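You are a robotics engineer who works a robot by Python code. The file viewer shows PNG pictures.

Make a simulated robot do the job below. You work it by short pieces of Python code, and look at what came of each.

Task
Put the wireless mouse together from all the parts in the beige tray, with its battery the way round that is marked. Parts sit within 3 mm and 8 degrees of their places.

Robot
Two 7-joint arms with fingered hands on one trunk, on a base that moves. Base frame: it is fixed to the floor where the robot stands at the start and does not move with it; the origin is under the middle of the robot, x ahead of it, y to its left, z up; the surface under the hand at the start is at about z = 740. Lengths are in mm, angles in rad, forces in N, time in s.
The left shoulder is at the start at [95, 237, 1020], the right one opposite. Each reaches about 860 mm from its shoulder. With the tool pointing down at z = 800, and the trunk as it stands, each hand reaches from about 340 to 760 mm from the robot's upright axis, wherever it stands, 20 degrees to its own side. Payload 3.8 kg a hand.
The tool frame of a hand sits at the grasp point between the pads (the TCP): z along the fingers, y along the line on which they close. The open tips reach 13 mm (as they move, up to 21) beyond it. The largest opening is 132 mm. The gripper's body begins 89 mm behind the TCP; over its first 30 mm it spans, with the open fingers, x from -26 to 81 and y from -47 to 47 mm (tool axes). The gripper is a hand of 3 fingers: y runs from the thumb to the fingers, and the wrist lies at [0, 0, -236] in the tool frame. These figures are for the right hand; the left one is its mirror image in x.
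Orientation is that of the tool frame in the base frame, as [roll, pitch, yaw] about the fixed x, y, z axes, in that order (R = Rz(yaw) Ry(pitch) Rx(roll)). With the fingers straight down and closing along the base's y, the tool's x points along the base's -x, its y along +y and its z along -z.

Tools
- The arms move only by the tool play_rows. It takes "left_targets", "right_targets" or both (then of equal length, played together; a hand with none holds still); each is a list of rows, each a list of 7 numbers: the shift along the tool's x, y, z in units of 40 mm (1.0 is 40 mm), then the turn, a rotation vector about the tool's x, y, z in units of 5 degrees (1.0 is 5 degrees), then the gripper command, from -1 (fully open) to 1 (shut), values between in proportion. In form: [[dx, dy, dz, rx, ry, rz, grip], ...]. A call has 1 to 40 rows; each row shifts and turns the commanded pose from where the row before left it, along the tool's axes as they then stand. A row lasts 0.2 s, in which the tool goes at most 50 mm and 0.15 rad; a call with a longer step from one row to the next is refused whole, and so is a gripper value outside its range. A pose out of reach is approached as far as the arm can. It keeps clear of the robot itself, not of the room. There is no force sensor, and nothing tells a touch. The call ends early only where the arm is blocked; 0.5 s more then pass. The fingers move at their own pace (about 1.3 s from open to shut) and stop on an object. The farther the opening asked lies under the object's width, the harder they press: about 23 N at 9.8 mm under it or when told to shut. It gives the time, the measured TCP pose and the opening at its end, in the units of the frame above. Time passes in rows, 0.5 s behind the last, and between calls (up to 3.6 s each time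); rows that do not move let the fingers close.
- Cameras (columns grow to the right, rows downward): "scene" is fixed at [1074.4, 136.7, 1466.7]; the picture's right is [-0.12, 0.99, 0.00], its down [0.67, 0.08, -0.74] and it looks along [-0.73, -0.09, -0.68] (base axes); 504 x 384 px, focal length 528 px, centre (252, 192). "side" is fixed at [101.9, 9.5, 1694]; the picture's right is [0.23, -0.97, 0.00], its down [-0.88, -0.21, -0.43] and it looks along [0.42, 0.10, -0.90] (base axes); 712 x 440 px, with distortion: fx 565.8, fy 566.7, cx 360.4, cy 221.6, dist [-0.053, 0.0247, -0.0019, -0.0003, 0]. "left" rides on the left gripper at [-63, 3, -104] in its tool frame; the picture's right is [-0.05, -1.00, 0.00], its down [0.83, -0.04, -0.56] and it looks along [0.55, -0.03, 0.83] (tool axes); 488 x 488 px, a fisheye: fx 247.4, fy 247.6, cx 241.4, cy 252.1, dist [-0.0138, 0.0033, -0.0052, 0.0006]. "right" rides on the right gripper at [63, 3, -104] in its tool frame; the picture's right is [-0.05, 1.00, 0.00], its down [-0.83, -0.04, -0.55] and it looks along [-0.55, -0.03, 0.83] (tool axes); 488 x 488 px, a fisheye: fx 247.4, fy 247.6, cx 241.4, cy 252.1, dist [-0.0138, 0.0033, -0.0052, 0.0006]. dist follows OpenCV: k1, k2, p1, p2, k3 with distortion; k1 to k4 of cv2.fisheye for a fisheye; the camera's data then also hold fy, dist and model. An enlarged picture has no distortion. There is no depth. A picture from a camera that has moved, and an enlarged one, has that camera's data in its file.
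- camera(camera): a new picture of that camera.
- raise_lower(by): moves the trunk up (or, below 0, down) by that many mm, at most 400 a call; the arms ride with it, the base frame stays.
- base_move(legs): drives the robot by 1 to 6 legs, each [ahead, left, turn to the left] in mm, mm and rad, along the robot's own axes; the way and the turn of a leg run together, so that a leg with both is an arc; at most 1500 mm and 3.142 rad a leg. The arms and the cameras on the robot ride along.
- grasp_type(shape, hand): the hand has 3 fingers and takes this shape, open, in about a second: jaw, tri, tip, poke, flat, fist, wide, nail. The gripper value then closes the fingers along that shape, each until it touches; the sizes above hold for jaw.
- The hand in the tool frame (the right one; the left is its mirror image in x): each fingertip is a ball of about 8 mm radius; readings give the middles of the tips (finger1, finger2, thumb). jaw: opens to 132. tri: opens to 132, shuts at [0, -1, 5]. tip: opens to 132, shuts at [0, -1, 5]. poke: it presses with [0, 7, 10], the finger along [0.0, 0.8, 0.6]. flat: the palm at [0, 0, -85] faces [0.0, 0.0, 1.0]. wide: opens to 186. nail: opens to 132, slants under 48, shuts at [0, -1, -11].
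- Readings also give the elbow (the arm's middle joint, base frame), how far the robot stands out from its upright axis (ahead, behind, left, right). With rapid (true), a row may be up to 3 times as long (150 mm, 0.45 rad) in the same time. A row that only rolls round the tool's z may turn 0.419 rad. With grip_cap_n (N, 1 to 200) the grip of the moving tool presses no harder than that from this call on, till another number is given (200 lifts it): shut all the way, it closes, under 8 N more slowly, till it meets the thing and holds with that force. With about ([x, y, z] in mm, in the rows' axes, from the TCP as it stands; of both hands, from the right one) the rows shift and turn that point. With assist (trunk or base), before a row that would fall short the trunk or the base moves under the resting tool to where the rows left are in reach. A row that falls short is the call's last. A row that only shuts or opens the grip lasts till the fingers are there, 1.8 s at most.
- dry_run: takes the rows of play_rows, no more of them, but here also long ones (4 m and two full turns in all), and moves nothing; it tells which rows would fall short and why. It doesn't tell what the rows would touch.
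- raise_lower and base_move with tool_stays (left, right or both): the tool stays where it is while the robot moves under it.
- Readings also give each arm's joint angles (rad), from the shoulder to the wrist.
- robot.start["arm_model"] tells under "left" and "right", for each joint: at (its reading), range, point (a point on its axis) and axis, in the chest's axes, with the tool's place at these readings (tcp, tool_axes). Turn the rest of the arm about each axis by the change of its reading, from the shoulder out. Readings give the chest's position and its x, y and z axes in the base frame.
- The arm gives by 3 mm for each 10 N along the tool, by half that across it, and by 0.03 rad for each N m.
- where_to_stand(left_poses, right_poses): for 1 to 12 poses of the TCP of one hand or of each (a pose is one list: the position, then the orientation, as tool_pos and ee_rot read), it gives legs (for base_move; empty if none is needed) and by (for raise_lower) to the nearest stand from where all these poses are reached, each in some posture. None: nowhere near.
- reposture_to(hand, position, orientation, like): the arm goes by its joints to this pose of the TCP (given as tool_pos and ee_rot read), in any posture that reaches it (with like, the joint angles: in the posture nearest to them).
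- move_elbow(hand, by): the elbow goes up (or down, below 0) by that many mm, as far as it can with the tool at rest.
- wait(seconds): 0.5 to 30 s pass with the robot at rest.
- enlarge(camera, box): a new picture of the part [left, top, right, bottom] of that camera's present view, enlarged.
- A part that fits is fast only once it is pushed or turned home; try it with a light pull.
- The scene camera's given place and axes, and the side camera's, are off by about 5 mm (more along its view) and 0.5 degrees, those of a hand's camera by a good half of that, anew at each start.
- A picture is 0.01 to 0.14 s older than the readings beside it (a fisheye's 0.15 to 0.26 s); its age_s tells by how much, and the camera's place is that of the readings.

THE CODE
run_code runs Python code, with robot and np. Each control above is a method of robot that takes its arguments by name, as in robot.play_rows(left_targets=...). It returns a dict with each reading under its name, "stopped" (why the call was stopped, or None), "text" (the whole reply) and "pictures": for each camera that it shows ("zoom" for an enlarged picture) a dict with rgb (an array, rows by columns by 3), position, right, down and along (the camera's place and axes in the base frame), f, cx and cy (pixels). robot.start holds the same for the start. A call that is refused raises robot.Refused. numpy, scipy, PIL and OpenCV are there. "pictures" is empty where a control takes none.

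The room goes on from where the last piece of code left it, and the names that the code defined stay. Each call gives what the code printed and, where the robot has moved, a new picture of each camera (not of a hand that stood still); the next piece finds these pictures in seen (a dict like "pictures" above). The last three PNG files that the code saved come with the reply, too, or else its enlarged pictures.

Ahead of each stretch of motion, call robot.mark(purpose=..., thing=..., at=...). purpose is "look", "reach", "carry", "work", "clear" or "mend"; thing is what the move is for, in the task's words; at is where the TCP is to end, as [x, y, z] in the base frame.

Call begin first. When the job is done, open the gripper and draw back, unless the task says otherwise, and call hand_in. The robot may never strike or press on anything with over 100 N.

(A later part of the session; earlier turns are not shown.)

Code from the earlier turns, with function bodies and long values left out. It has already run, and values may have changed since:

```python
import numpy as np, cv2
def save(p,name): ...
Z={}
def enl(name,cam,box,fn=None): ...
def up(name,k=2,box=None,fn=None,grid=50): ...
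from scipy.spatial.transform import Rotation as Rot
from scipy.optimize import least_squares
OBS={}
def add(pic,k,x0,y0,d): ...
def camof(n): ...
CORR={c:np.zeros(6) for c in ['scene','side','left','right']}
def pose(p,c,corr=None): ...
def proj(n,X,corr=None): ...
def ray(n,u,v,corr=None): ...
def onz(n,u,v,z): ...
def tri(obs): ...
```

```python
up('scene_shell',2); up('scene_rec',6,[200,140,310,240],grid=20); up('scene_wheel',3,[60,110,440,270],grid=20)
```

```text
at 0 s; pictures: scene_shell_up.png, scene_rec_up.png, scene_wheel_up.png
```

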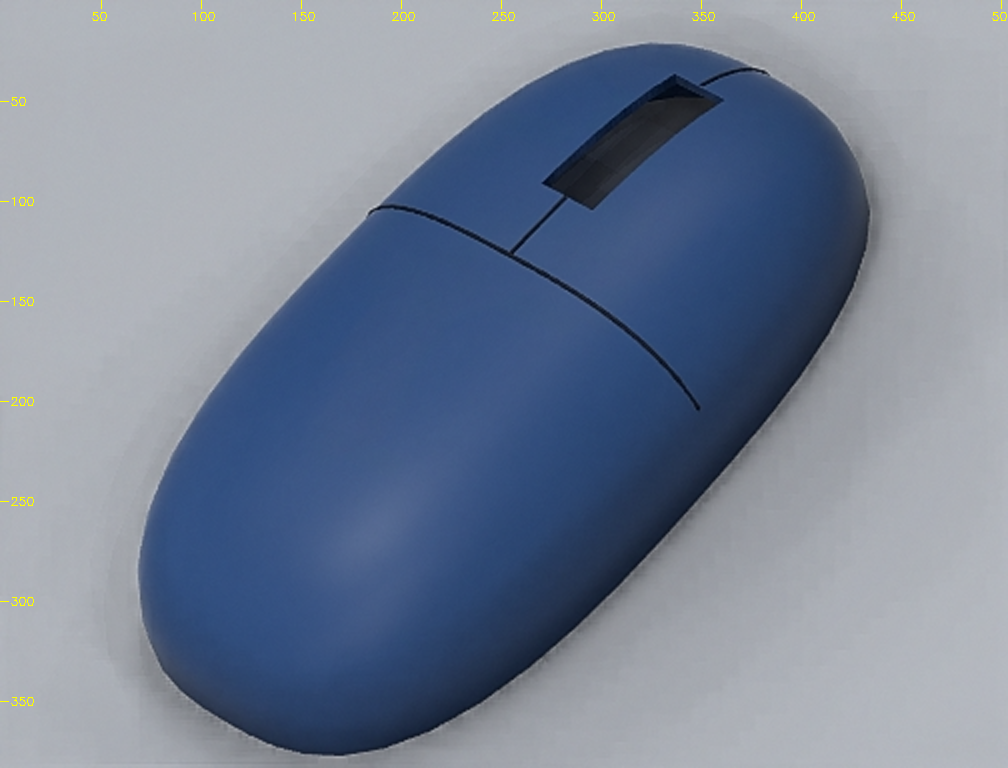

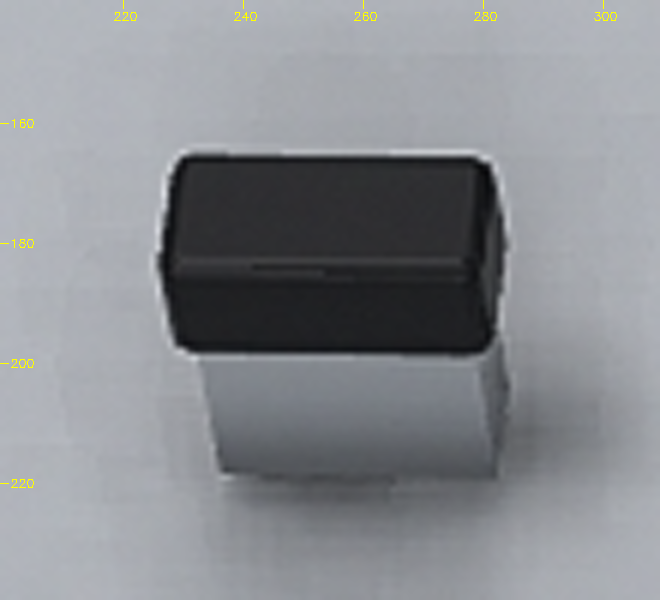

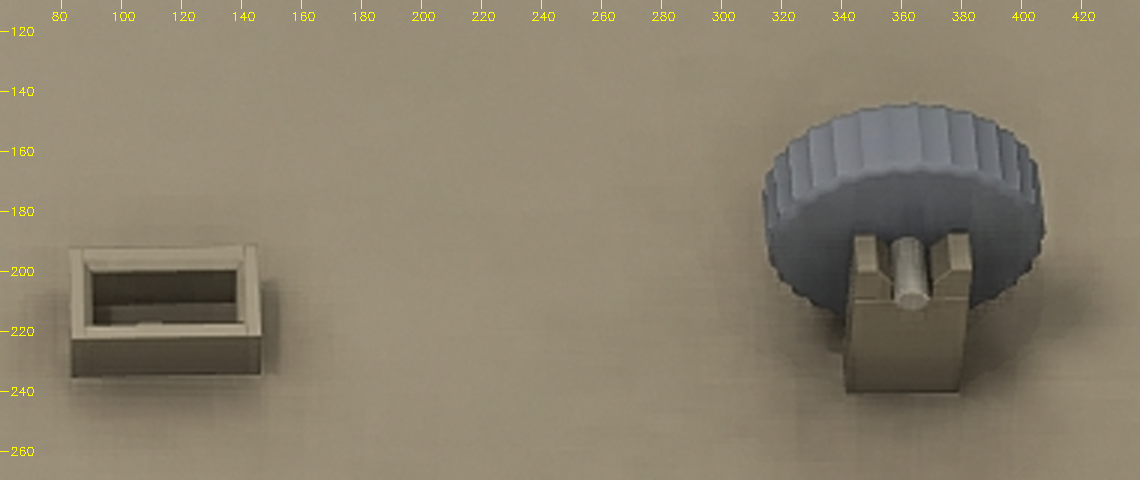

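```python
def enl(name,cam,box):
    r=robot.enlarge(camera=cam,box=[int(b) for b in box]); p=r['pictures']['zoom']; Z[name]=p
    print(name,r['text'][:11],p['rgb'].shape); return p
up('scene_bat',3,[150,60,350,330],grid=20)
enl('left_wheel','left',[388,60,442,100]); up('left_wheel',2)
enl('side_hand','side',[440,100,620,220]); up('side_hand',2)
```

```text
left_wheel 1.48 times; (488, 488, 3)
side_hand 3.65 times; (443, 712, 3)
at 0 s; pictures: scene_bat_up.png, left_wheel_up.png, side_hand_up.png
```

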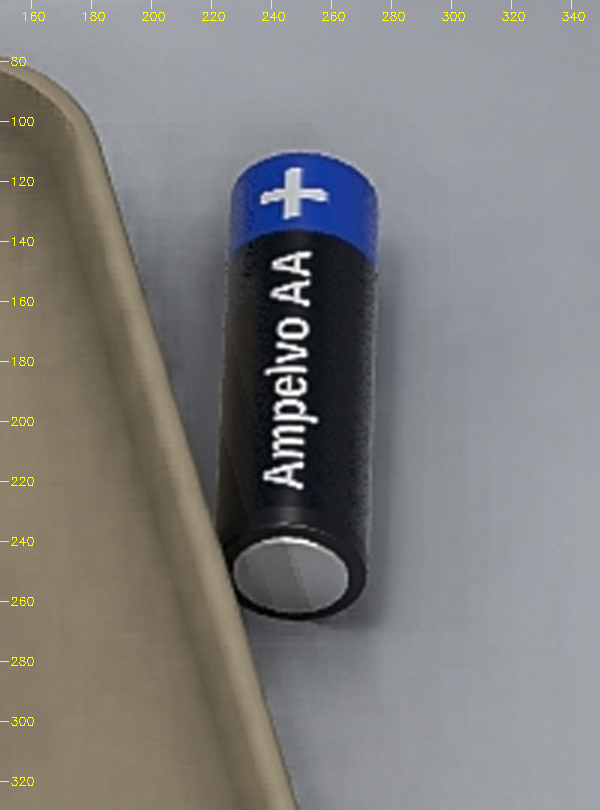

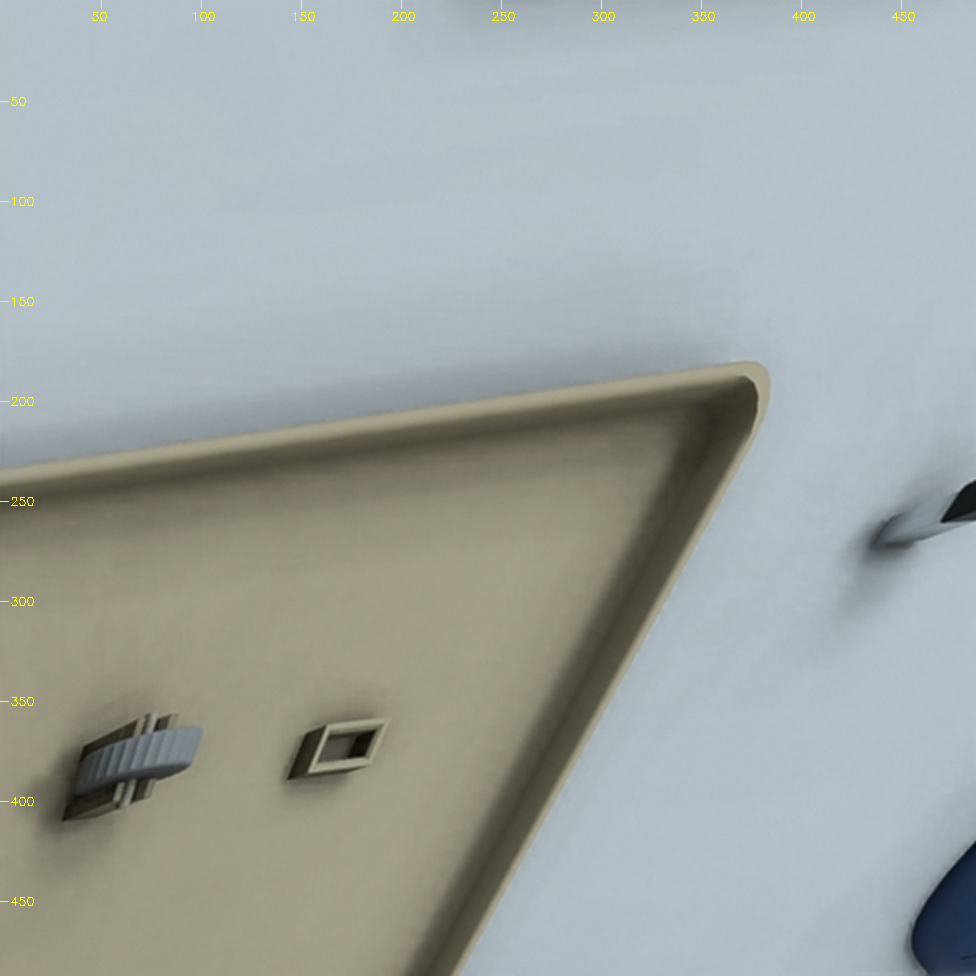

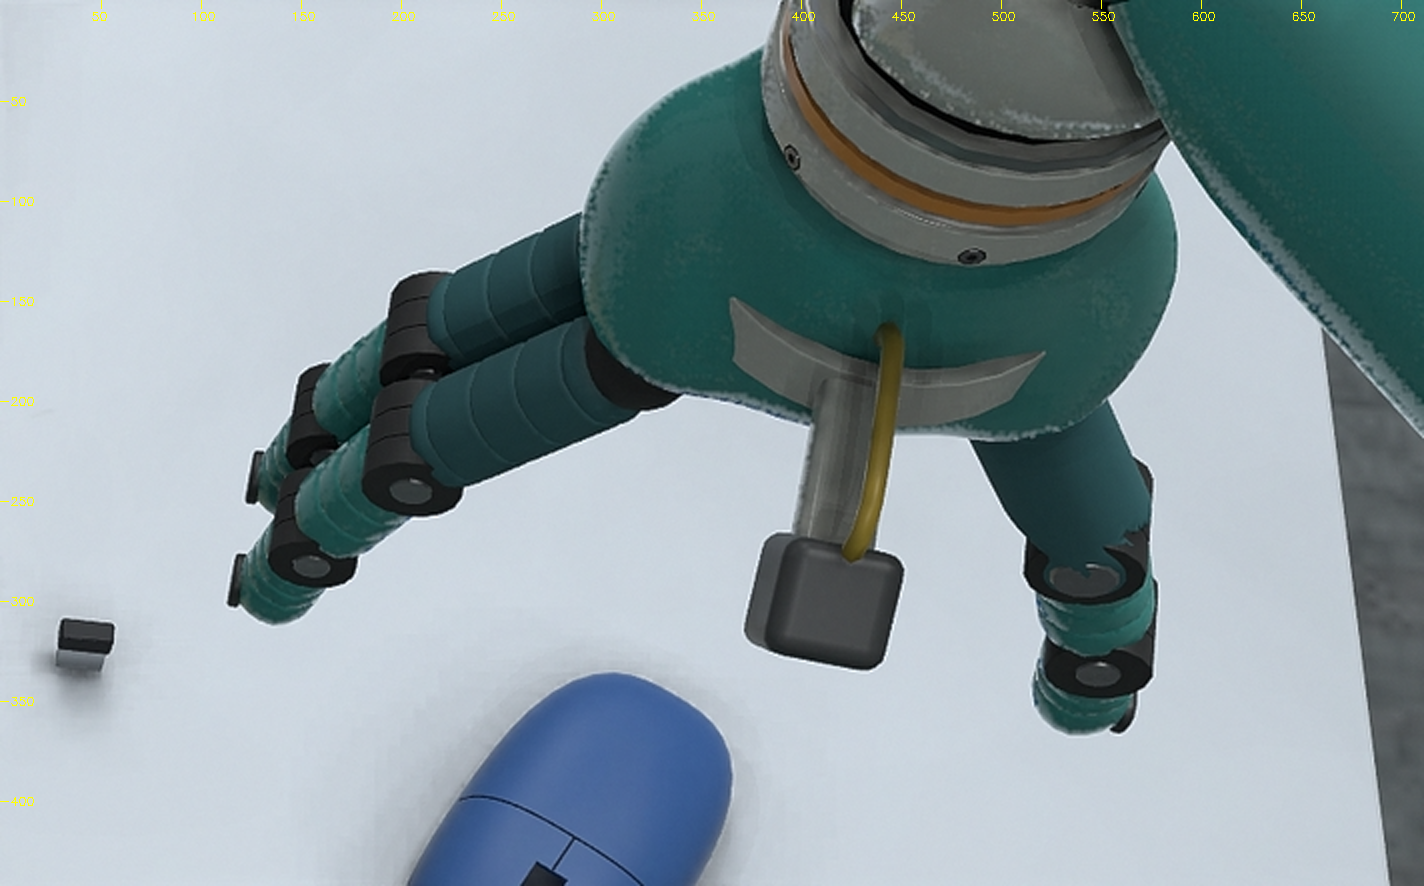

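```python
add('side_shell',2,150,30,dict(T=(417,346),F=(229,633),SL=(231,286),SR=(562,487),w1=(356,385),w2=(406,414),w3=(315,550),w4=(266,521)))
add('right_shell',2,0,0,dict(T=(491,568),F=(625,146),SL=(714,600),SR=(274,449),w1=(553,497),w2=(484,473),w3=(551,267),w4=(620,292)))
add('scene_shell',2,0,0,dict(T=(510,254),SL=(699,409),w1=(593,209),w2=(542,183),w3=(675,74),w4=(723,100)))
add('side_wheel',3,20,150,dict(h1=(714,240),h2=(871,253),h3=(866,330),h4=(706,318)))
add('scene_wheel',3,60,110,dict(h1=(262,335),h2=(72,338),h3=(70,249),h4=(257,246)))
add('right_wheel',2,0,0,dict(h1=(224,589),h2=(109,610),h3=(114,552),h4=(231,530)))
add('left_wheel',2,0,0,dict(h1=(327,724),h2=(389,718),h3=(368,767),h4=(307,774)))
add('side_base',4,20,170,dict(bp=(232,592)))
add('left_bat',2,0,0,dict(bp=(422,761),bm=(483,240)))
add('scene_bat',3,150,60,dict(bp=(294,193),bm=(290,576)))
add('side_rec',6,220,170,dict(rt=(328,262)))
add('right_rec',6,190,190,dict(rt=(298,442)))
add('scene_rec',6,200,140,dict(rt=(325,213)))
CAMS=['scene','side','left','right']
PRI={'scene':[4,4,7,.4,.4,.4],'side':[4,4,7,.4,.4,.4],'left':[2,2,3,.25,.25,.25],'right':[2,2,3,.25,.25,.25]}
PT={}
def BA(verbose=True,extra=None):
    names=[n for n in OBS if len(OBS[n])>1]
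    x0=np.concatenate([CORR[c] for c in CAMS]+[tri(OBS[n])[0] for n in names])
    def f(x):
        corr={c:x[6*i:6*i+6] for i,c in enumerate(CAMS)}
        P={n:x[24+3*i:27+3*i] for i,n in enumerate(names)}
        r=[corr[c]/np.array(PRI[c]) for c in CAMS]
        ps={k:pose(Z[k],camof(k),corr) for n in names for k in OBS[n]for _ in [0]} if False else {}
        for n in names:
            for k,uv in OBS[n].items():
                if k not in ps: ps[k]=pose(Z[k],camof(k),corr)
                o,M=ps[k]; q=(P[n]-o)@M; p=Z[k]
                r.append((np.array([p['f']*q[0]/q[2]+p['cx'],p['f']*q[1]/q[2]+p['cy']])-uv)/0.7)
        if extra: r.append(extra(P,corr))
        return np.concatenate(r)
    s=least_squares(f,x0,loss='soft_l1',f_scale=2.0,x_scale='jac')
    for i,c in enumerate(CAMS): CORR[c]=s.x[6*i:6*i+6]
    for i,n in enumerate(names): PT[n]=s.x[24+3*i:27+3*i]
    cov=np.linalg.inv(s.jac.T@s.jac); sd=np.sqrt(np.diag(cov))
    for i,c in enumerate(CAMS): print(c,CORR[c],sd[6*i:6*i+6])
    if verbose:
        for i,n in enumerate(names): print(n,PT[n],sd[24+3*i:27+3*i],np.array([np.linalg.norm(proj(k,PT[n])-uv) for k,uv in OBS[n].items()]))
BA()
```

```text
scene [-0.55  1.25  1.71 -0.3  -0.12 -0.2 ] [2.26 3.06 3.52 0.21 0.15 0.17]
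side [ 1.2   1.25 -2.24 -0.1   0.2   0.11] [3.04 2.94 3.73 0.18 0.18 0.14]
left [ 0.28 -1.06  1.65 -0.01 -0.25 -0.12] [1.74 1.77 2.06 0.21 0.18 0.16]
right [ 0.75  0.51 -3.71  0.03 -0.07 -0.12] [1.73 1.65 2.01 0.18 0.17 0.15]
A [504.58 228.96 754.46] [1.87 1.77 2.83] [0.21 0.07 0.75 1.02]
B [508.51 201.4  754.27] [1.86 1.73 2.83] [0.26 0.26 0.41 0.29]
C [469.3  195.77 753.94] [1.87 1.73 2.84] [0.31 0.66 0.91]
D [465.37 223.21 754.36] [1.88 1.77 2.84] [0.12 0.36 0.54 0.25]
plus [476.85 240.09 754.16] [1.88 1.79 2.85] [0.14 0.1  0.16]
minus [471.51 273.09 754.28] [1.9  1.85 2.86] [0.39 0.3  0.15 0.06]
s1 [499.3  264.31 761.96] [1.88 1.82 2.82] [0.32 0.91 0.63 0.17]
s2 [501.46 248.81 762.12] [1.87 1.79 2.81] [0.24 0.47 0.72 0.65]
s3 [493.46 247.69 761.94] [1.87 1.79 2.81] [0.63 0.48 0.19 0.12]
s4 [491.32 263.15 761.89] [1.88 1.82 2.82] [0.17 0.27 0.6  0.45]
T [ 606.16 -163.98  767.27] [2.04 2.15 2.9 ] [0.21 0.2  0.09]
F [ 560.42 -144.6   748.43] [2.04 2.11 3.17] [0.26 0.2 ]
SL [ 617.78 -136.82  753.38] [2.05 2.09 2.94] [0.54 0.43 0.08]
SR [ 595.1  -191.62  751.88] [2.24 2.3  3.65] [0.11 0.1 ]
w1 [ 597.48 -155.55  766.87] [2.02 2.12 2.9 ] [0.29 0.12 0.14]
w2 [ 594.12 -163.73  766.76] [2.02 2.15 2.91] [0.58 0.47 0.07]
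w3 [ 570.68 -153.75  761.62] [1.99 2.12 2.94] [0.4  0.31 0.05]
w4 [ 574.1  -145.8   761.53] [1.99 2.1  2.92] [0.2  0.24 0.34]
h1 [598.66  95.42 751.3 ] [1.92 1.69 2.83] [0.13 0.22 0.66 0.73]
h2 [600.92  78.92 751.06] [1.92 1.7  2.84] [0.14 0.17 0.2  0.25]
h3 [591.79  77.53 751.03] [1.91 1.7  2.84] [0.32 0.4  0.57 0.53]
h4 [589.42  94.06 751.18] [1.91 1.69 2.83] [0.5  0.15 0.27 0.41]
bp [421.99 342.49 756.06] [1.97 2.03 2.93] [0.05 0.05 0.06]
bm [465.31 339.27 749.21] [1.94 2.02 2.94] [0.17 0.28]
rt [642.11 -36.15 758.58] [2.01 1.84 2.84] [0.18 0.12 0.03]
at 0 s; pictures: none, as the robot has not moved
```

```python
def T2(**kw):
    obs={k:(u/kk+x0,v/kk+y0) for k,(kk,x0,y0,u,v) in kw.items()}
    return tri(obs)
ang=np.radians(-81.8); eu=np.array([np.cos(ang),np.sin(ang),0]); ev=np.array([-np.sin(ang),np.cos(ang),0]); ez=np.array([0,0,1.])
O=(PT['A']+PT['B']+PT['C']+PT['D'])/4
def loc(X): d=X-O; return np.array([d@eu,d@ev,d[2]])
def sb(n,sc,sd):
    X,e=T2(scene_base=(3,20,80,*sc),side_base=(2,240,80,*sd)); print(n,X,loc(X),e); return X
for n in ['A','B','C','D','plus','minus','s1','s2','s3','s4']: print(n,loc(PT[n]))
sb('prong +x-y',(365,237),(637.5,190)); sb('prong +x+y',(453,235),(585.5,185))
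sb('prong -x-y',(347.5,137),(627.5,262)); sb('prong -x+y',(433.5,135),(574,258))
sb('notch+x',(407,266),(613,199)); sb('notch-x',(390,167),(602,271))
sb('clip++',(1021,284),(230,213)); sb('clip+-',(707,290),(424,228)); sb('clip-+',(988,143),(213,316)); sb('clip--',(677,148),(407,331))
sb('pwall+',(573,240),(499,244)); sb('pwall-',(556,146),(488,305)); sb('pplate+',(593,212),(483,247)); sb('pplate-',(581,148),(478,293))
sb('mwall+',(1154,232),(141,213)); sb('mwall-',(1134,140),(131,276))
# wheel cradle
def sw(n,sc,sd):
    X,e=T2(scene_wheel=(3,60,110,*sc),side_wheel=(3,20,150,*sd)); print(n,X,loc(X),e); return X
X,e=T2(side_wheel=(3,20,150,166,266),right_wheel=(2,0,0,683,452),left_wheel=(2,0,0,121,805)); print('axle-x',X,loc(X),e)
X,e=T2(scene_wheel=(3,60,110,912,299),left_wheel=(2,0,0,151,715)); print('axle+x',X,loc(X),e)
X,e=T2(side_wheel=(3,20,150,216,331),right_wheel=(2,0,0,578,434)); print('cradle foot',X,loc(X),e)
X,e=T2(side_wheel=(3,20,150,123,323),left_wheel=(2,0,0,63,821)); print('cradle foot',X,loc(X),e)
```

```text
A [-13.94  19.83   0.21]
B [13.9  19.79  0.01]
C [ 13.88 -19.82  -0.32]
D [-13.84 -19.8    0.1 ]
plus [-28.91  -6.03  -0.1 ]
minus [-62.34  -6.61   0.02]
s1 [-49.68  19.65   7.7 ]
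s2 [-34.03  19.57   7.86]
s3 [-34.06  11.49   7.69]
s4 [-49.67  11.58   7.63]
prong +x-y [493.66 209.08 773.45] [ 4.18  6.19 19.19] [0.15 0.15]
prong +x+y [492.61 217.09 773.65] [-3.9   6.28 19.39] [0.03 0.03]
prong -x-y [481.72 207.35 773.46] [ 4.2  -5.88 19.21] [0.12 0.12]
prong -x+y [480.52 215.4  773.51] [-3.95 -5.92 19.25] [0.13 0.13]
notch+x [493.16 213.34 769.22] [-0.11  6.3  14.97] [0.05 0.05]
notch-x [481.2  211.74 769.1 ] [-0.22 -5.77 14.84] [0.05 0.05]
clip++ [481.16 271.99 760.8 ] [-59.87   2.79   6.54] [0.1 0.1]
clip+- [485.49 242.35 760.69] [-29.91   2.85   6.43] [0.05 0.05]
clip-+ [464.   269.55 760.69] [-59.9  -14.55   6.43] [0. 0.]
clip-- [468.28 239.93 760.67] [-29.97 -14.54   6.41] [0.01 0.01]
pwall+ [483.99 229.42 764.33] [-17.33  -0.49  10.07] [0.01 0.01]
pwall- [473.39 227.9  765.29] [-17.34 -11.19  11.03] [0.1 0.1]
pplate+ [482.09 231.11 766.43] [-19.27  -2.13  12.17] [0.07 0.07]
pplate- [474.47 229.87 766.53] [-19.13  -9.84  12.27] [0.12 0.12]
mwall+ [476.51 284.1  764.68] [-72.52  -0.09  10.42] [0.19 0.19]
mwall- [465.83 282.5  765.19] [-72.45 -10.89  10.93] [0.04 0.04]
axle-x [577.8  149.57 761.23] [75.08 80.97  6.97] [0.26 0.17 0.35]
axle+x [594.93 151.77 761.54] [75.35 98.24  7.28] [0.01 0.01]
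cradle foot [579.34 144.89 745.35] [79.94 81.83 -8.91] [0.06 0.06]
cradle foot [577.76 154.51 746.13] [70.19 81.64 -8.12] [0.15 0.15]
at 0 s; pictures: none, as the robot has not moved
```

```python
def Rpsi(psi):
    a=np.radians(psi); y=np.array([np.cos(a),np.sin(a),0]); z=np.array([0,0,-1.]); return np.stack([np.cross(y,z),y,z],1)
def Rof(rpy): return Rot.from_euler('xyz',rpy).as_matrix()
def rpy(R): return Rot.from_matrix(R).as_euler('xyz')
LAST=robot.start
CMD={h:(np.array(LAST[h+'_tool_pos'],float),Rof(LAST[h+'_ee_rot'])) for h in ['left','right']}
GR={'left':-1.0,'right':-1.0}
def rows_of(start,poses,grips):
    p,R=start; rows=[]
    for (q,S),g in zip(poses,grips):
        rows.append(list(R.T@(np.asarray(q)-p)/40)+list(np.degrees(Rot.from_matrix(R.T@S).as_rotvec())/5)+[float(g)]); p,R=np.asarray(q,float),S
    return [[float(x) for x in r] for r in rows]
def dry(h,L):
    poses=[(np.array(p,float),Rpsi(a)) for p,a in L]
    r=robot.dry_run(**{h+'_targets':rows_of(CMD[h],poses,[0]*len(L))}); print(r['text'])
dry('left',[((586,151,815),98),((586,151,775),98),((487,212,820),98),((487,212,785),98),((443,341,820),82),((443,341,760),82),((473,256,820),188),((473,256,778),188),((642,-36,820),98),((642,-36,765),98),((496,256,820),98),((496,256,778),98)])
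dry('left',[((612,-166,820),67),((612,-166,760),67),((481,247,820),188),((481,247,775),188)])
dry('right',[((642,-36,820),98),((642,-36,765),98),((496,256,820),98),((496,256,778),98)])
dry('right',[((612,-166,820),67),((612,-166,760),67),((481,247,820),188),((481,247,775),188)])
dry('right',[((612,-166,820),-20),((612,-166,820),-113),((612,-166,760),-113),((481,247,820),8),((481,247,775),8)])
P=lambda p,a: list(map(float,p))+list(map(float,rpy(Rpsi(a))))
print(robot.where_to_stand(left_poses=[P((586,151,775),98),P((487,212,785),98),P((443,341,760),82),P((473,256,778),188)],right_poses=[P((642,-36,765),98),P((496,256,778),98),P((612,-166,760),67),P((481,247,775),188)])['text'])
print(robot.where_to_stand(left_poses=[P((586,151,775),98),P((487,212,785),98),P((443,341,760),82),P((473,256,778),188),P((642,-36,765),98),P((496,256,778),98),P((612,-166,760),67),P((481,247,775),188)])['text'])
```

```text
every row is in reach
left fingertips at the last pose, as now bent (base frame): [[498.0, 331.0, 773.0], [474.0, 328.0, 773.0], [507.0, 182.0, 774.0]]
left hand would fall short: row 1, 2, 3 (row 1: the arm would meet the other arm; short by 151.0 mm and 0.122 rad; another posture of the arm reaches the last pose; with assist the robot looks for a place from which the rows are in reach)
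left fingertips at the last pose, as now bent (base frame): [[406.0, 249.0, 770.0], [409.0, 225.0, 770.0], [555.0, 257.0, 771.0]]
right hand would fall short: row 3, 4 (row 3: the arm is stretched; short by 13.0 mm and 0.0 rad; the last pose is in reach with the trunk moved by -100.0 mm; with assist the robot looks for a place from which the rows are in reach)
right fingertips at the last pose, as now bent (base frame): [[473.0, 328.0, 773.0], [496.0, 332.0, 773.0], [506.0, 183.0, 774.0]]
right hand would fall short: row 4 (row 4: the arm would meet the other arm; short by 10.0 mm and 0.0 rad; the last pose is in reach with the trunk moved by -50.0 mm; with assist the robot looks for a place from which the rows are in reach)
right fingertips at the last pose, as now bent (base frame): [[408.0, 226.0, 770.0], [405.0, 249.0, 770.0], [554.0, 258.0, 771.0]]
right hand would fall short: row 5 (row 5: the arm would meet the other arm; short by 13.0 mm and 0.0 rad; the last pose is in reach with the trunk moved by -50.0 mm; with assist the robot looks for a place from which the rows are in reach)
right fingertips at the last pose, as now bent (base frame): [[552.0, 270.0, 770.0], [555.0, 246.0, 770.0], [406.0, 237.0, 771.0]]
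legs: [[75.0, 150.0, 0.0]]
by: 0.0
legs: [[150.0, -75.0, 0.0]]
by: 0.0
at 0 s; pictures: scene, side
```

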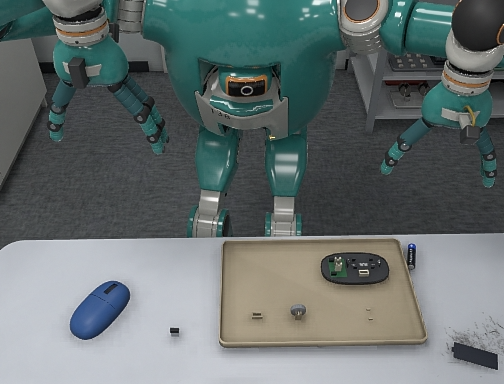

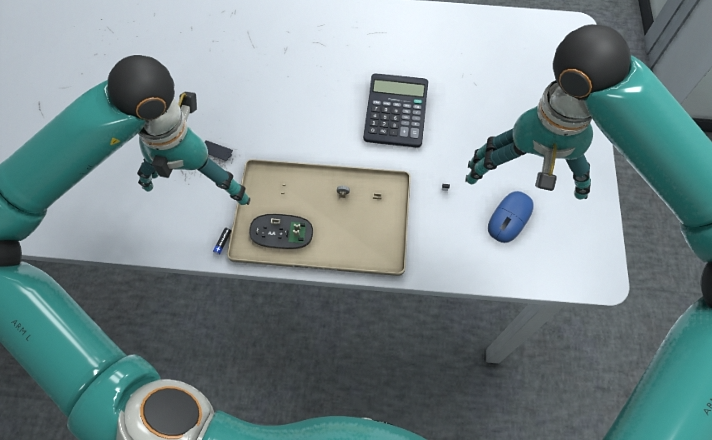

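```python
from scipy.spatial.transform import Slerp
from scipy.interpolate import CubicSpline, PchipInterpolator
LOG=[]
def show(r,h):
    global LAST
    LAST=r; LOG.append((h,{k:v for k,v in r.items() if k not in('pictures','text')},CMD[h][0].copy(),CMD[h][1].copy()))
    R=Rof(r[h+'_ee_rot']); e=np.degrees(Rot.from_matrix(R@CMD[h][1].T).as_rotvec())
    print('t',r['t'],'stopped',r['stopped'],'pos',r[h+'_tool_pos'],'cmd',CMD[h][0],'rot err(deg)',e,'gap',r[h+'_finger_gap'],r[h+'_shape'])
    print(' tips',r[h+'_fingertips'],'q',r[h+'_joint angles'],'chest',r['chest position'],'base',r['robot x, y, heading'])
def plan(h,wps,grip=None,vmax=35.,wmax=7.,n=None,gspan=(0,1),hold=0):
    """smooth path through waypoints [(pos,R or psi)], speeds per row"""
    pts=[CMD[h][0]]+[np.array(w[0],float) for w in wps]
    Rs=[CMD[h][1]]+[Rpsi(w[1]) if np.isscalar(w[1]) else w[1] for w in wps]
    seg=[max(np.linalg.norm(pts[i+1]-pts[i])/vmax,np.degrees(Rot.from_matrix(Rs[i].T@Rs[i+1]).magnitude())/wmax,1e-3) for i in range(len(wps))]
    s=np.concatenate([[0],np.cumsum(seg)])
    cs=PchipInterpolator(s,np.array(pts)) if len(pts)>2 else (lambda t: pts[0]+(pts[1]-pts[0])*t/s[-1])
    sl=Slerp(s,Rot.from_matrix(np.array(Rs)))
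    N=n or max(2,int(np.ceil(s[-1]*1.25))+1)
    w=np.minimum(1,np.minimum(np.arange(1,N+1),np.arange(N,0,-1))/max(1.5,N/5.)); t=np.cumsum(w)/w.sum()*s[-1]; t=np.minimum(t,s[-1])
    poses=[(np.array(cs(x)),sl(x).as_matrix()) for x in t]
    g1=GR[h] if grip is None else grip
    gs=[GR[h]+(g1-GR[h])*np.clip(((i+1)/N-gspan[0])/(gspan[1]-gspan[0]),0,1) for i in range(N)]
    poses+= [poses[-1]]*hold; gs+=[g1]*hold
    return poses,gs
def play(h,poses,gs,**kw):
    rows=rows_of(CMD[h],poses,gs)
    r=robot.play_rows(**{h+'_targets':rows},**kw)
    CMD[h]=(poses[-1][0].copy(),poses[-1][1].copy()); GR[h]=gs[-1]
    show(r,h)
    if r['stopped']: print(r['text'])
    return r
def go(h,wps,grip=None,cap=None,**kw):
    poses,gs=plan(h,wps,grip,**kw)
    return play(h,poses,gs,**({'grip_cap_n':cap} if cap else {}))
gg=lambda gap: 1-gap/66.
robot.mark(purpose='reach',thing='scroll wheel',at=[586.4,150.7,812])
r=robot.grasp_type(shape='tip',hand='left'); show(r,'left')
r=go('left',[((586.4,150.7,812),98.1)],grip=gg(36))
```

```text
t 0.9 stopped None pos [441.2, 341.5, 947.1] cmd [441.2 341.5 947.1] rot err(deg) [0. 0. 0.] gap 132.1 tip
 tips [[-11.0, 73.7, 5.6], [11.9, 74.2, 4.6], [-0.1, -75.0, 4.0]] q [1.482, 1.58, -0.403, 1.95, -1.306, 1.983, -0.728] chest [50.7, 0.2, 1024.0] base [-3.5, -2.9, 0.001]
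t 3.6 stopped None pos [586.9, 150.0, 811.8] cmd [586.4 150.7 812. ] rot err(deg) [-0.23  0.14 -0.16] gap 39.6 tip
 tips [[-12.1, 28.2, 4.5], [11.8, 27.4, 5.2], [0.9, -28.0, 4.2]] q [1.836, 0.937, -1.044, 1.485, -1.655, 1.709, -0.489] chest [50.8, 1.6, 1027.6] base [-3.5, -2.9, 0.001]
at 4 s; pictures: scene, left, side
```

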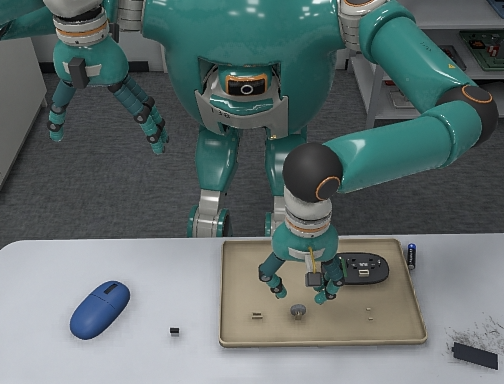

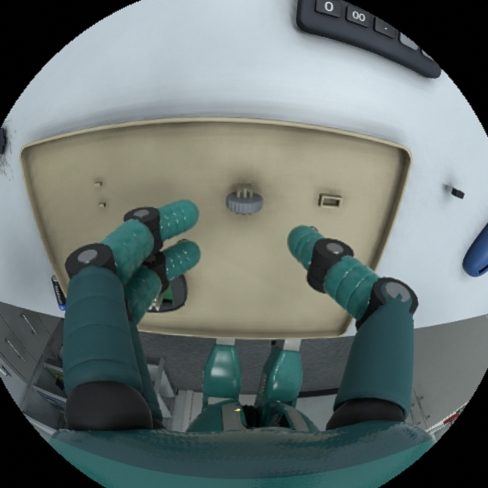

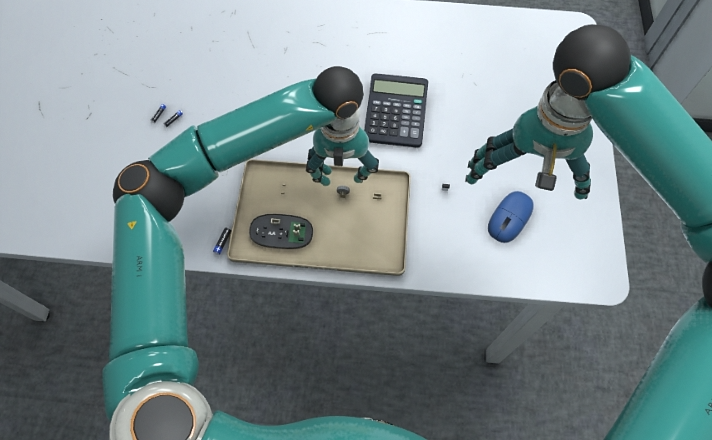

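```python
enl('side_far','side',[110,80,229,153]); up('side_far',1)
enl('left_1w','left',[150,150,340,320]); up('left_1w',2)
enl('scene_1w','scene',[255,262,339,326]); up('scene_1w',2)
```

```text
side_far 5.87 times; (443, 712, 3)
left_1w 2.28 times; (488, 488, 3)
scene_1w 6.00 times; (384, 504, 3)
at 4 s; pictures: side_far_up.png, left_1w_up.png, scene_1w_up.png
```

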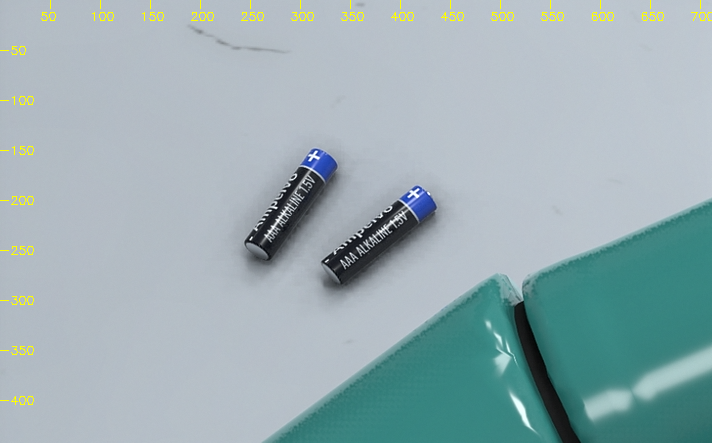

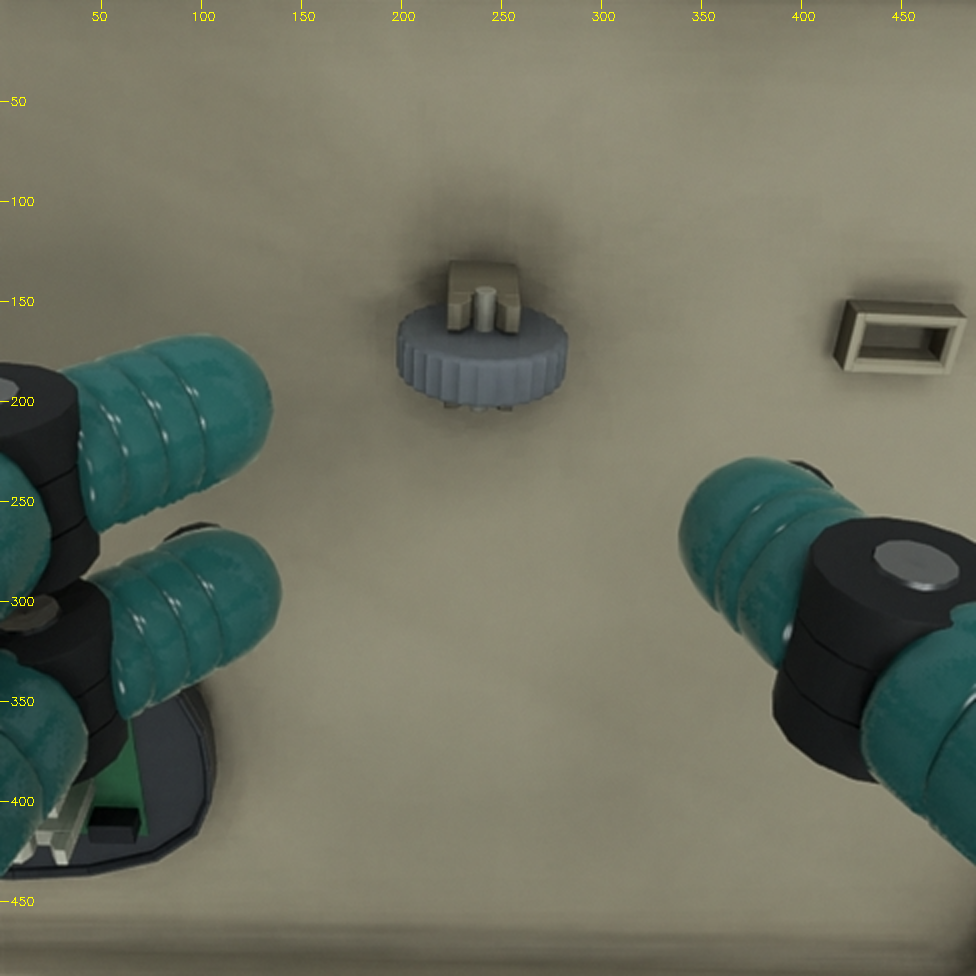

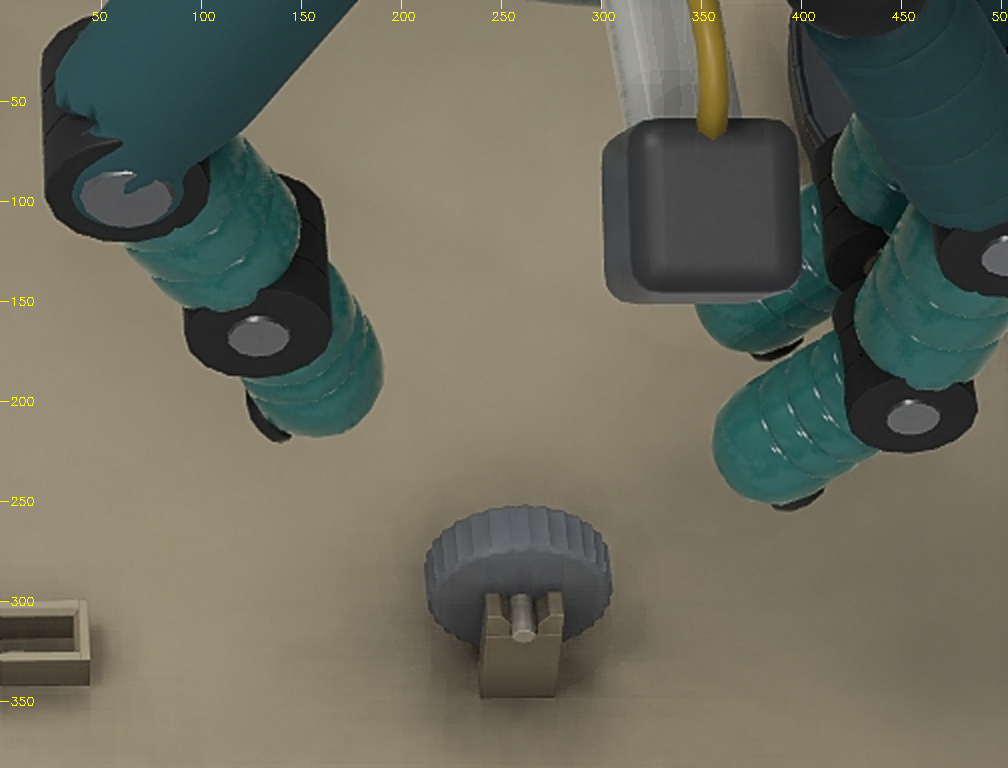

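```python
def camtool(p,r,h):
    R=Rof(r[h+'_ee_rot']); t=np.array(r[h+'_tool_pos']); 
    return R.T@(p['position']-t), R.T@np.stack([p['right'],p['down'],p['along']],1)
np.set_printoptions(precision=4)
for p,r_,h in [(robot.start['pictures']['left'],robot.start,'left'),(robot.start['pictures']['right'],robot.start,'right'),(Z['left_1w'],LAST,'left'),(seen['left'],LAST,'left'),(LAST['pictures']['left'],LAST,'left')]:
    a,b=camtool(p,r_,h); print(a,b.T.ravel())
np.set_printoptions(precision=2)
r=robot.camera(camera='left'); print(r.keys()); print(r['text'])
enl('side_1w','side',[290,140,409,213]); up('side_1w',3,[100,100,540,380],grid=20)
enl('left_1wz','left',[205,165,285,235]); up('left_1wz',2)
```

```text
Traceback (most recent call last):
  File "code17", line 6, in <module>
    for p,r_,h in [(robot.start['pictures']['left'],robot.start,'left'),(robot.start['pictures']['right'],robot.start,'right'),(Z['left_1w'],LAST,'left'),(seen['left'],LAST,'left'),(LAST['pictures']['left'],LAST,'left')]:
                                                                                                                                                                                      ~~~~~~~~~~~~~~~~^^^^^^^^
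KeyError: 'left'
at 4 s; pictures: none, as the robot has not moved
```

```python
for p,r_,h in [(robot.start['pictures']['left'],robot.start,'left'),(robot.start['pictures']['right'],robot.start,'right'),(Z['left_1w'],LAST,'left'),(seen['left'],LAST,'left')]:
    a,b=camtool(p,r_,h); print(a,b.T.ravel())
np.set_printoptions(precision=2)
r=robot.camera(camera='left'); print(r.keys()); print(r['text'])
enl('side_1w','side',[290,140,409,213]); up('side_1w',3,[100,100,540,380],grid=20)
enl('left_1wz','left',[205,165,285,235]); up('left_1wz',2)
```

```text
[ -63.4019    3.2199 -104.4013] [-0.0501 -0.9988 -0.0018  0.8306 -0.0406 -0.5553  0.5545 -0.0293  0.8316]
[  62.4104    2.7152 -102.2016] [-0.0501  0.9988 -0.0005 -0.8314 -0.0419 -0.5542 -0.5534 -0.0274  0.8324]
[ -63.9222    4.0961 -103.8076] [-0.0509 -0.9987 -0.0019  0.8316 -0.0412 -0.5538  0.5529 -0.0297  0.8328]
[ -63.9222    4.0961 -103.8076] [-0.0509 -0.9987 -0.0019  0.8316 -0.0412 -0.5538  0.5529 -0.0297  0.8328]
dict_keys(['stopped', 'text', 'taken', 'pictures'])
taken
side_1w 5.98 times; (443, 712, 3)
left_1wz 5.78 times; (488, 488, 3)
at 4 s; pictures: side_1w_up.png, left_1wz_up.png
```

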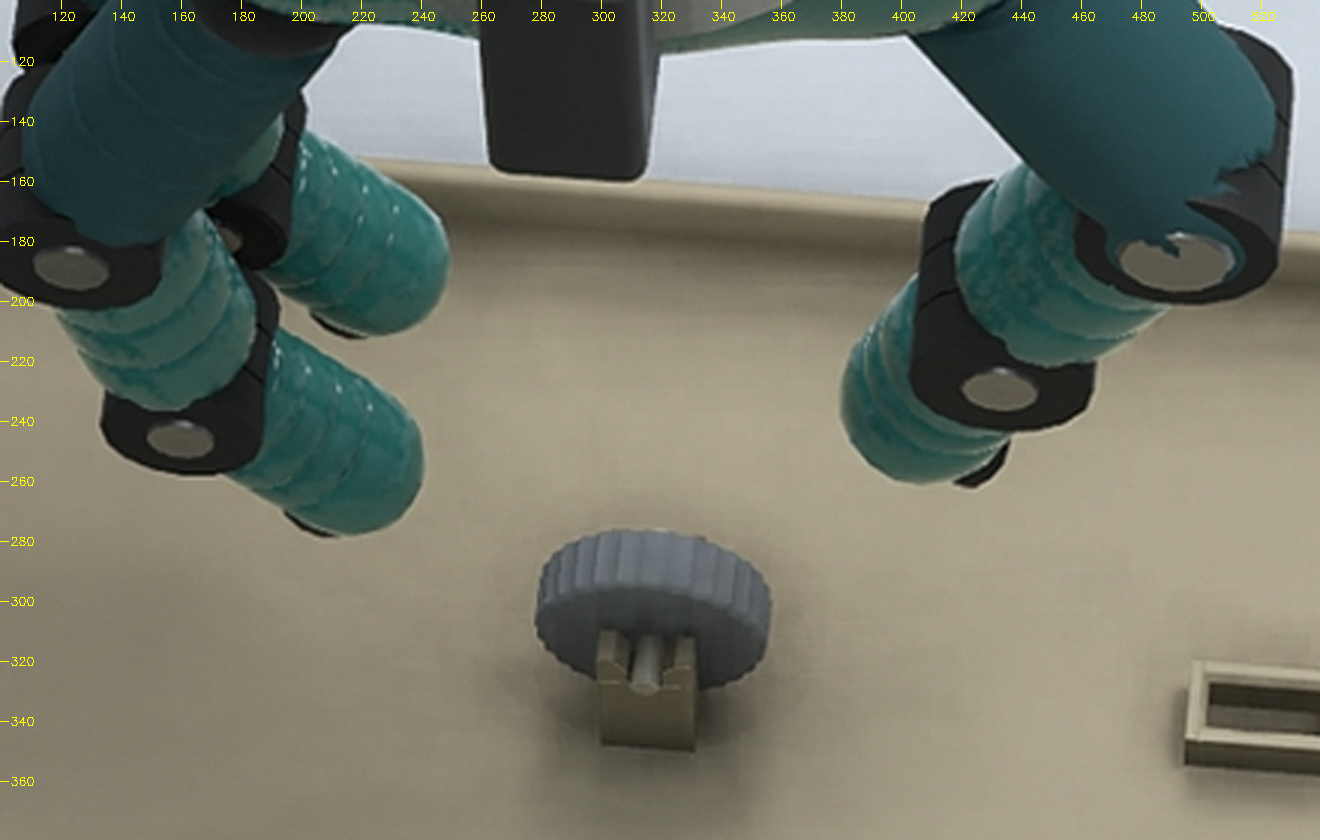

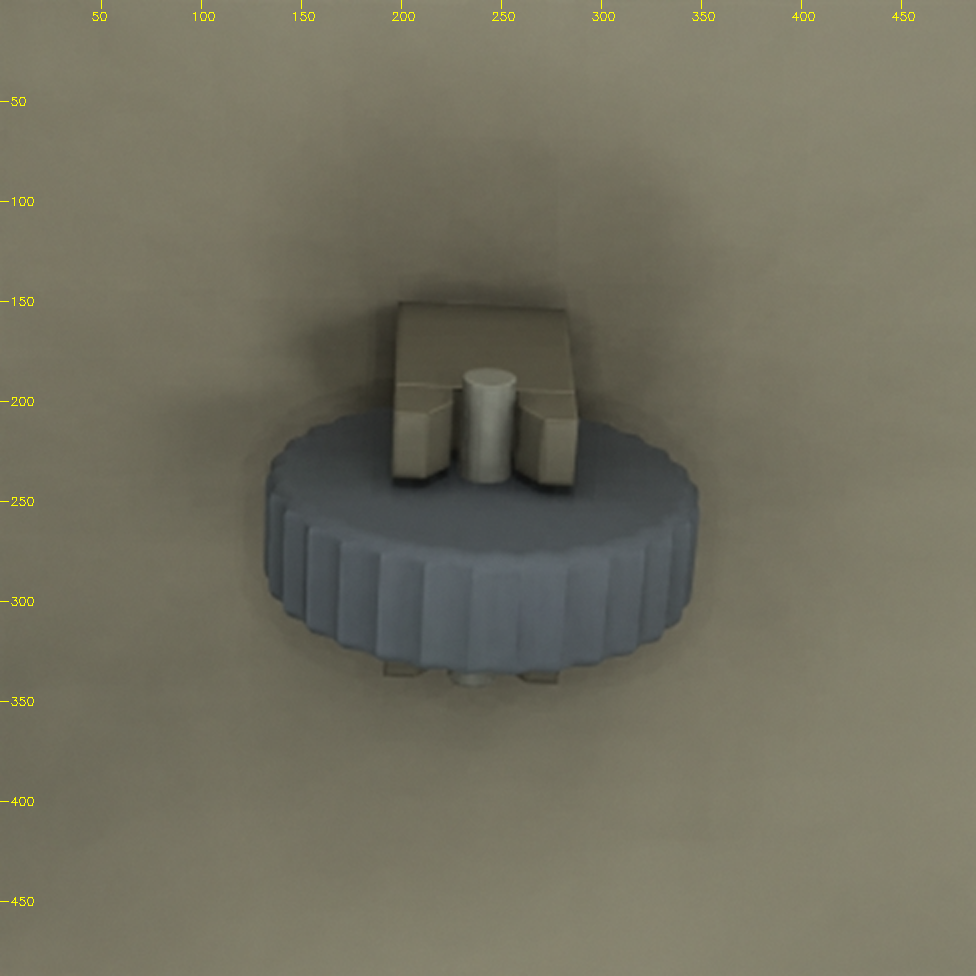

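```python
from scipy.ndimage import map_coordinates
def edgepts(pic,c,r,a0,a1,n=15,w=0.3):
    im=Z[pic]['rgb'].astype(float); g=(im[...,1]-im[...,0])/(im[...,1]+im[...,0]+20)
    g=cv2.GaussianBlur(g,(0,0),0.6); out=[]
    for a in np.radians(np.linspace(a0,a1,n)):
        t=np.arange(r*(1-w),r*(1+w),0.1); d=np.array([np.cos(a),np.sin(a)])
        q=c+t[:,None]*d; v=map_coordinates(g,[q[:,1]-.5,q[:,0]-.5],order=1); k=np.argmin(np.gradient(v)); out.append(q[k])
    return np.array(out)
def sph_res(X,r,E):
    res=[]
    for pic,pts in E.items():
        for u,v in pts:
            o,d=ray(pic,u,v); res.append(np.linalg.norm(np.cross(X-o,d))-r)
    return np.array(res)
EE={}
EE['f1']={'side_1w':edgepts('side_1w',np.array([379/3+100,263/3+100]),24,-40,75),'scene_1w':edgepts('scene_1w',np.array([775,442])/2,31,110,230),'left_1w':edgepts('left_1w',np.array([202,404])/2,35,-85,65)}
EE['f2']={'side_1w':edgepts('side_1w',np.array([352/3+100,462/3+100]),24,-40,80),'scene_1w':edgepts('scene_1w',np.array([754,293])/2,30,110,165),'left_1w':edgepts('left_1w',np.array([218,592])/2,32,-70,55)}
EE['th']={'side_1w':edgepts('side_1w',np.array([920/3+100,404/3+100]),26.5,80,195),'scene_1w':edgepts('scene_1w',np.array([316,369])/2,33.5,-10,100),'left_1w':edgepts('left_1w',np.array([758,536])/2,39,150,290)}
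Rc,pc=CMD['left'][1],CMD['left'][0]
TIPS={}
for (n,E),t in zip(EE.items(),LAST['left_fingertips']):
    X0=pc+Rc@np.array(t)
    s=least_squares(lambda x:sph_res(x[:3],x[3],E),list(X0)+[8],loss='soft_l1',f_scale=.1)
    TIPS[n]=s.x
    print(n,s.x,'tool',Rc.T@(s.x[:3]-pc),'reading',t,'rms',np.std(s.fun))
    for pic,pts in E.items():
        ss=least_squares(lambda x:np.linalg.norm(pts-x[:2],axis=1)-x[2],[*pts.mean(0),30]) 
        print('   ',pic,np.round(sph_res(s.x[:3],s.x[3],{pic:pts}),1))
print(proj('left_1w',PT['h1'])*2,proj('left_1w',PT['h2'])*2,proj('left_1w',PT['h3'])*2,proj('left_1w',PT['h4'])*2,proj('left_1w',PT['B'])*2)
```

```text
f1 [595.14 181.6  807.66   8.45] tool [-13.01  29.36   4.34] reading [-12.1, 28.2, 4.5] rms 0.47265226244807623
    side_1w [-0.8 -0.7 -0.6 -0.2 -0.2 -0.2 -0.   0.1 -0.   0.2  0.1 -0.1 -0.  -0.  -0.1]
    scene_1w [-1.2 -0.8 -0.5 -0.4 -0.2  0.2  0.2  0.5  0.3  0.7  0.5  0.1  0.6  0.6  0.3]
    left_1w [ 0.   0.1  0.1  0.1  0.3  0.3  0.2  0.2  0.2 -0.1 -0.4 -0.5 -1.  -1.  -1.3]
f2 [572.4  177.41 806.47   7.25] tool [10.1  28.42  5.53] reading [11.8, 27.4, 5.2] rms 0.3683246789818562
    side_1w [ 0.   0.2  0.3  0.2  0.3 -0.   0.1  0.2  0.3  0.2  0.   0.2  0.2  0.  -0. ]
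    scene_1w [-1.1 -1.  -0.9 -0.8 -0.8 -0.7 -0.5 -0.4 -0.2 -0.2 -0.1  0.   0.2  0.3  0.3]
    left_1w [ 0.2  0.1  0.1  0.2  0.1  0.2  0.  -0.3 -0.4 -0.2 -0.2 -0.2 -0.1 -0.2 -0.3]
th [591.69 119.67 811.74  10.61] tool [ -0.87 -31.47   0.26] reading [0.9, -28.0, 4.2] rms 1.0808551632002446
    side_1w [-0.8 -0.5 -0.1  0.4  0.4  0.6  0.8  0.7  0.9  1.   0.5 -0.1 -1.4 -1.6 -0.6]
    scene_1w [-1.1  0.   0.2  0.3  0.5  0.5  0.6  0.5  0.5  0.4  0.2 -0.1 -0.5 -0.9 -1.3]
    left_1w [-3.7 -3.3 -3.1 -1.9 -1.4 -1.  -0.8 -0.3 -0.1  0.1  0.3  0.4  0.3 -0.  -0. ]
[842.91 330.81] [951.29 335.74] [934.82 392.05] [828.97 387.85] [113.86 696.64]
at 4 s; pictures: none, as the robot has not moved
```

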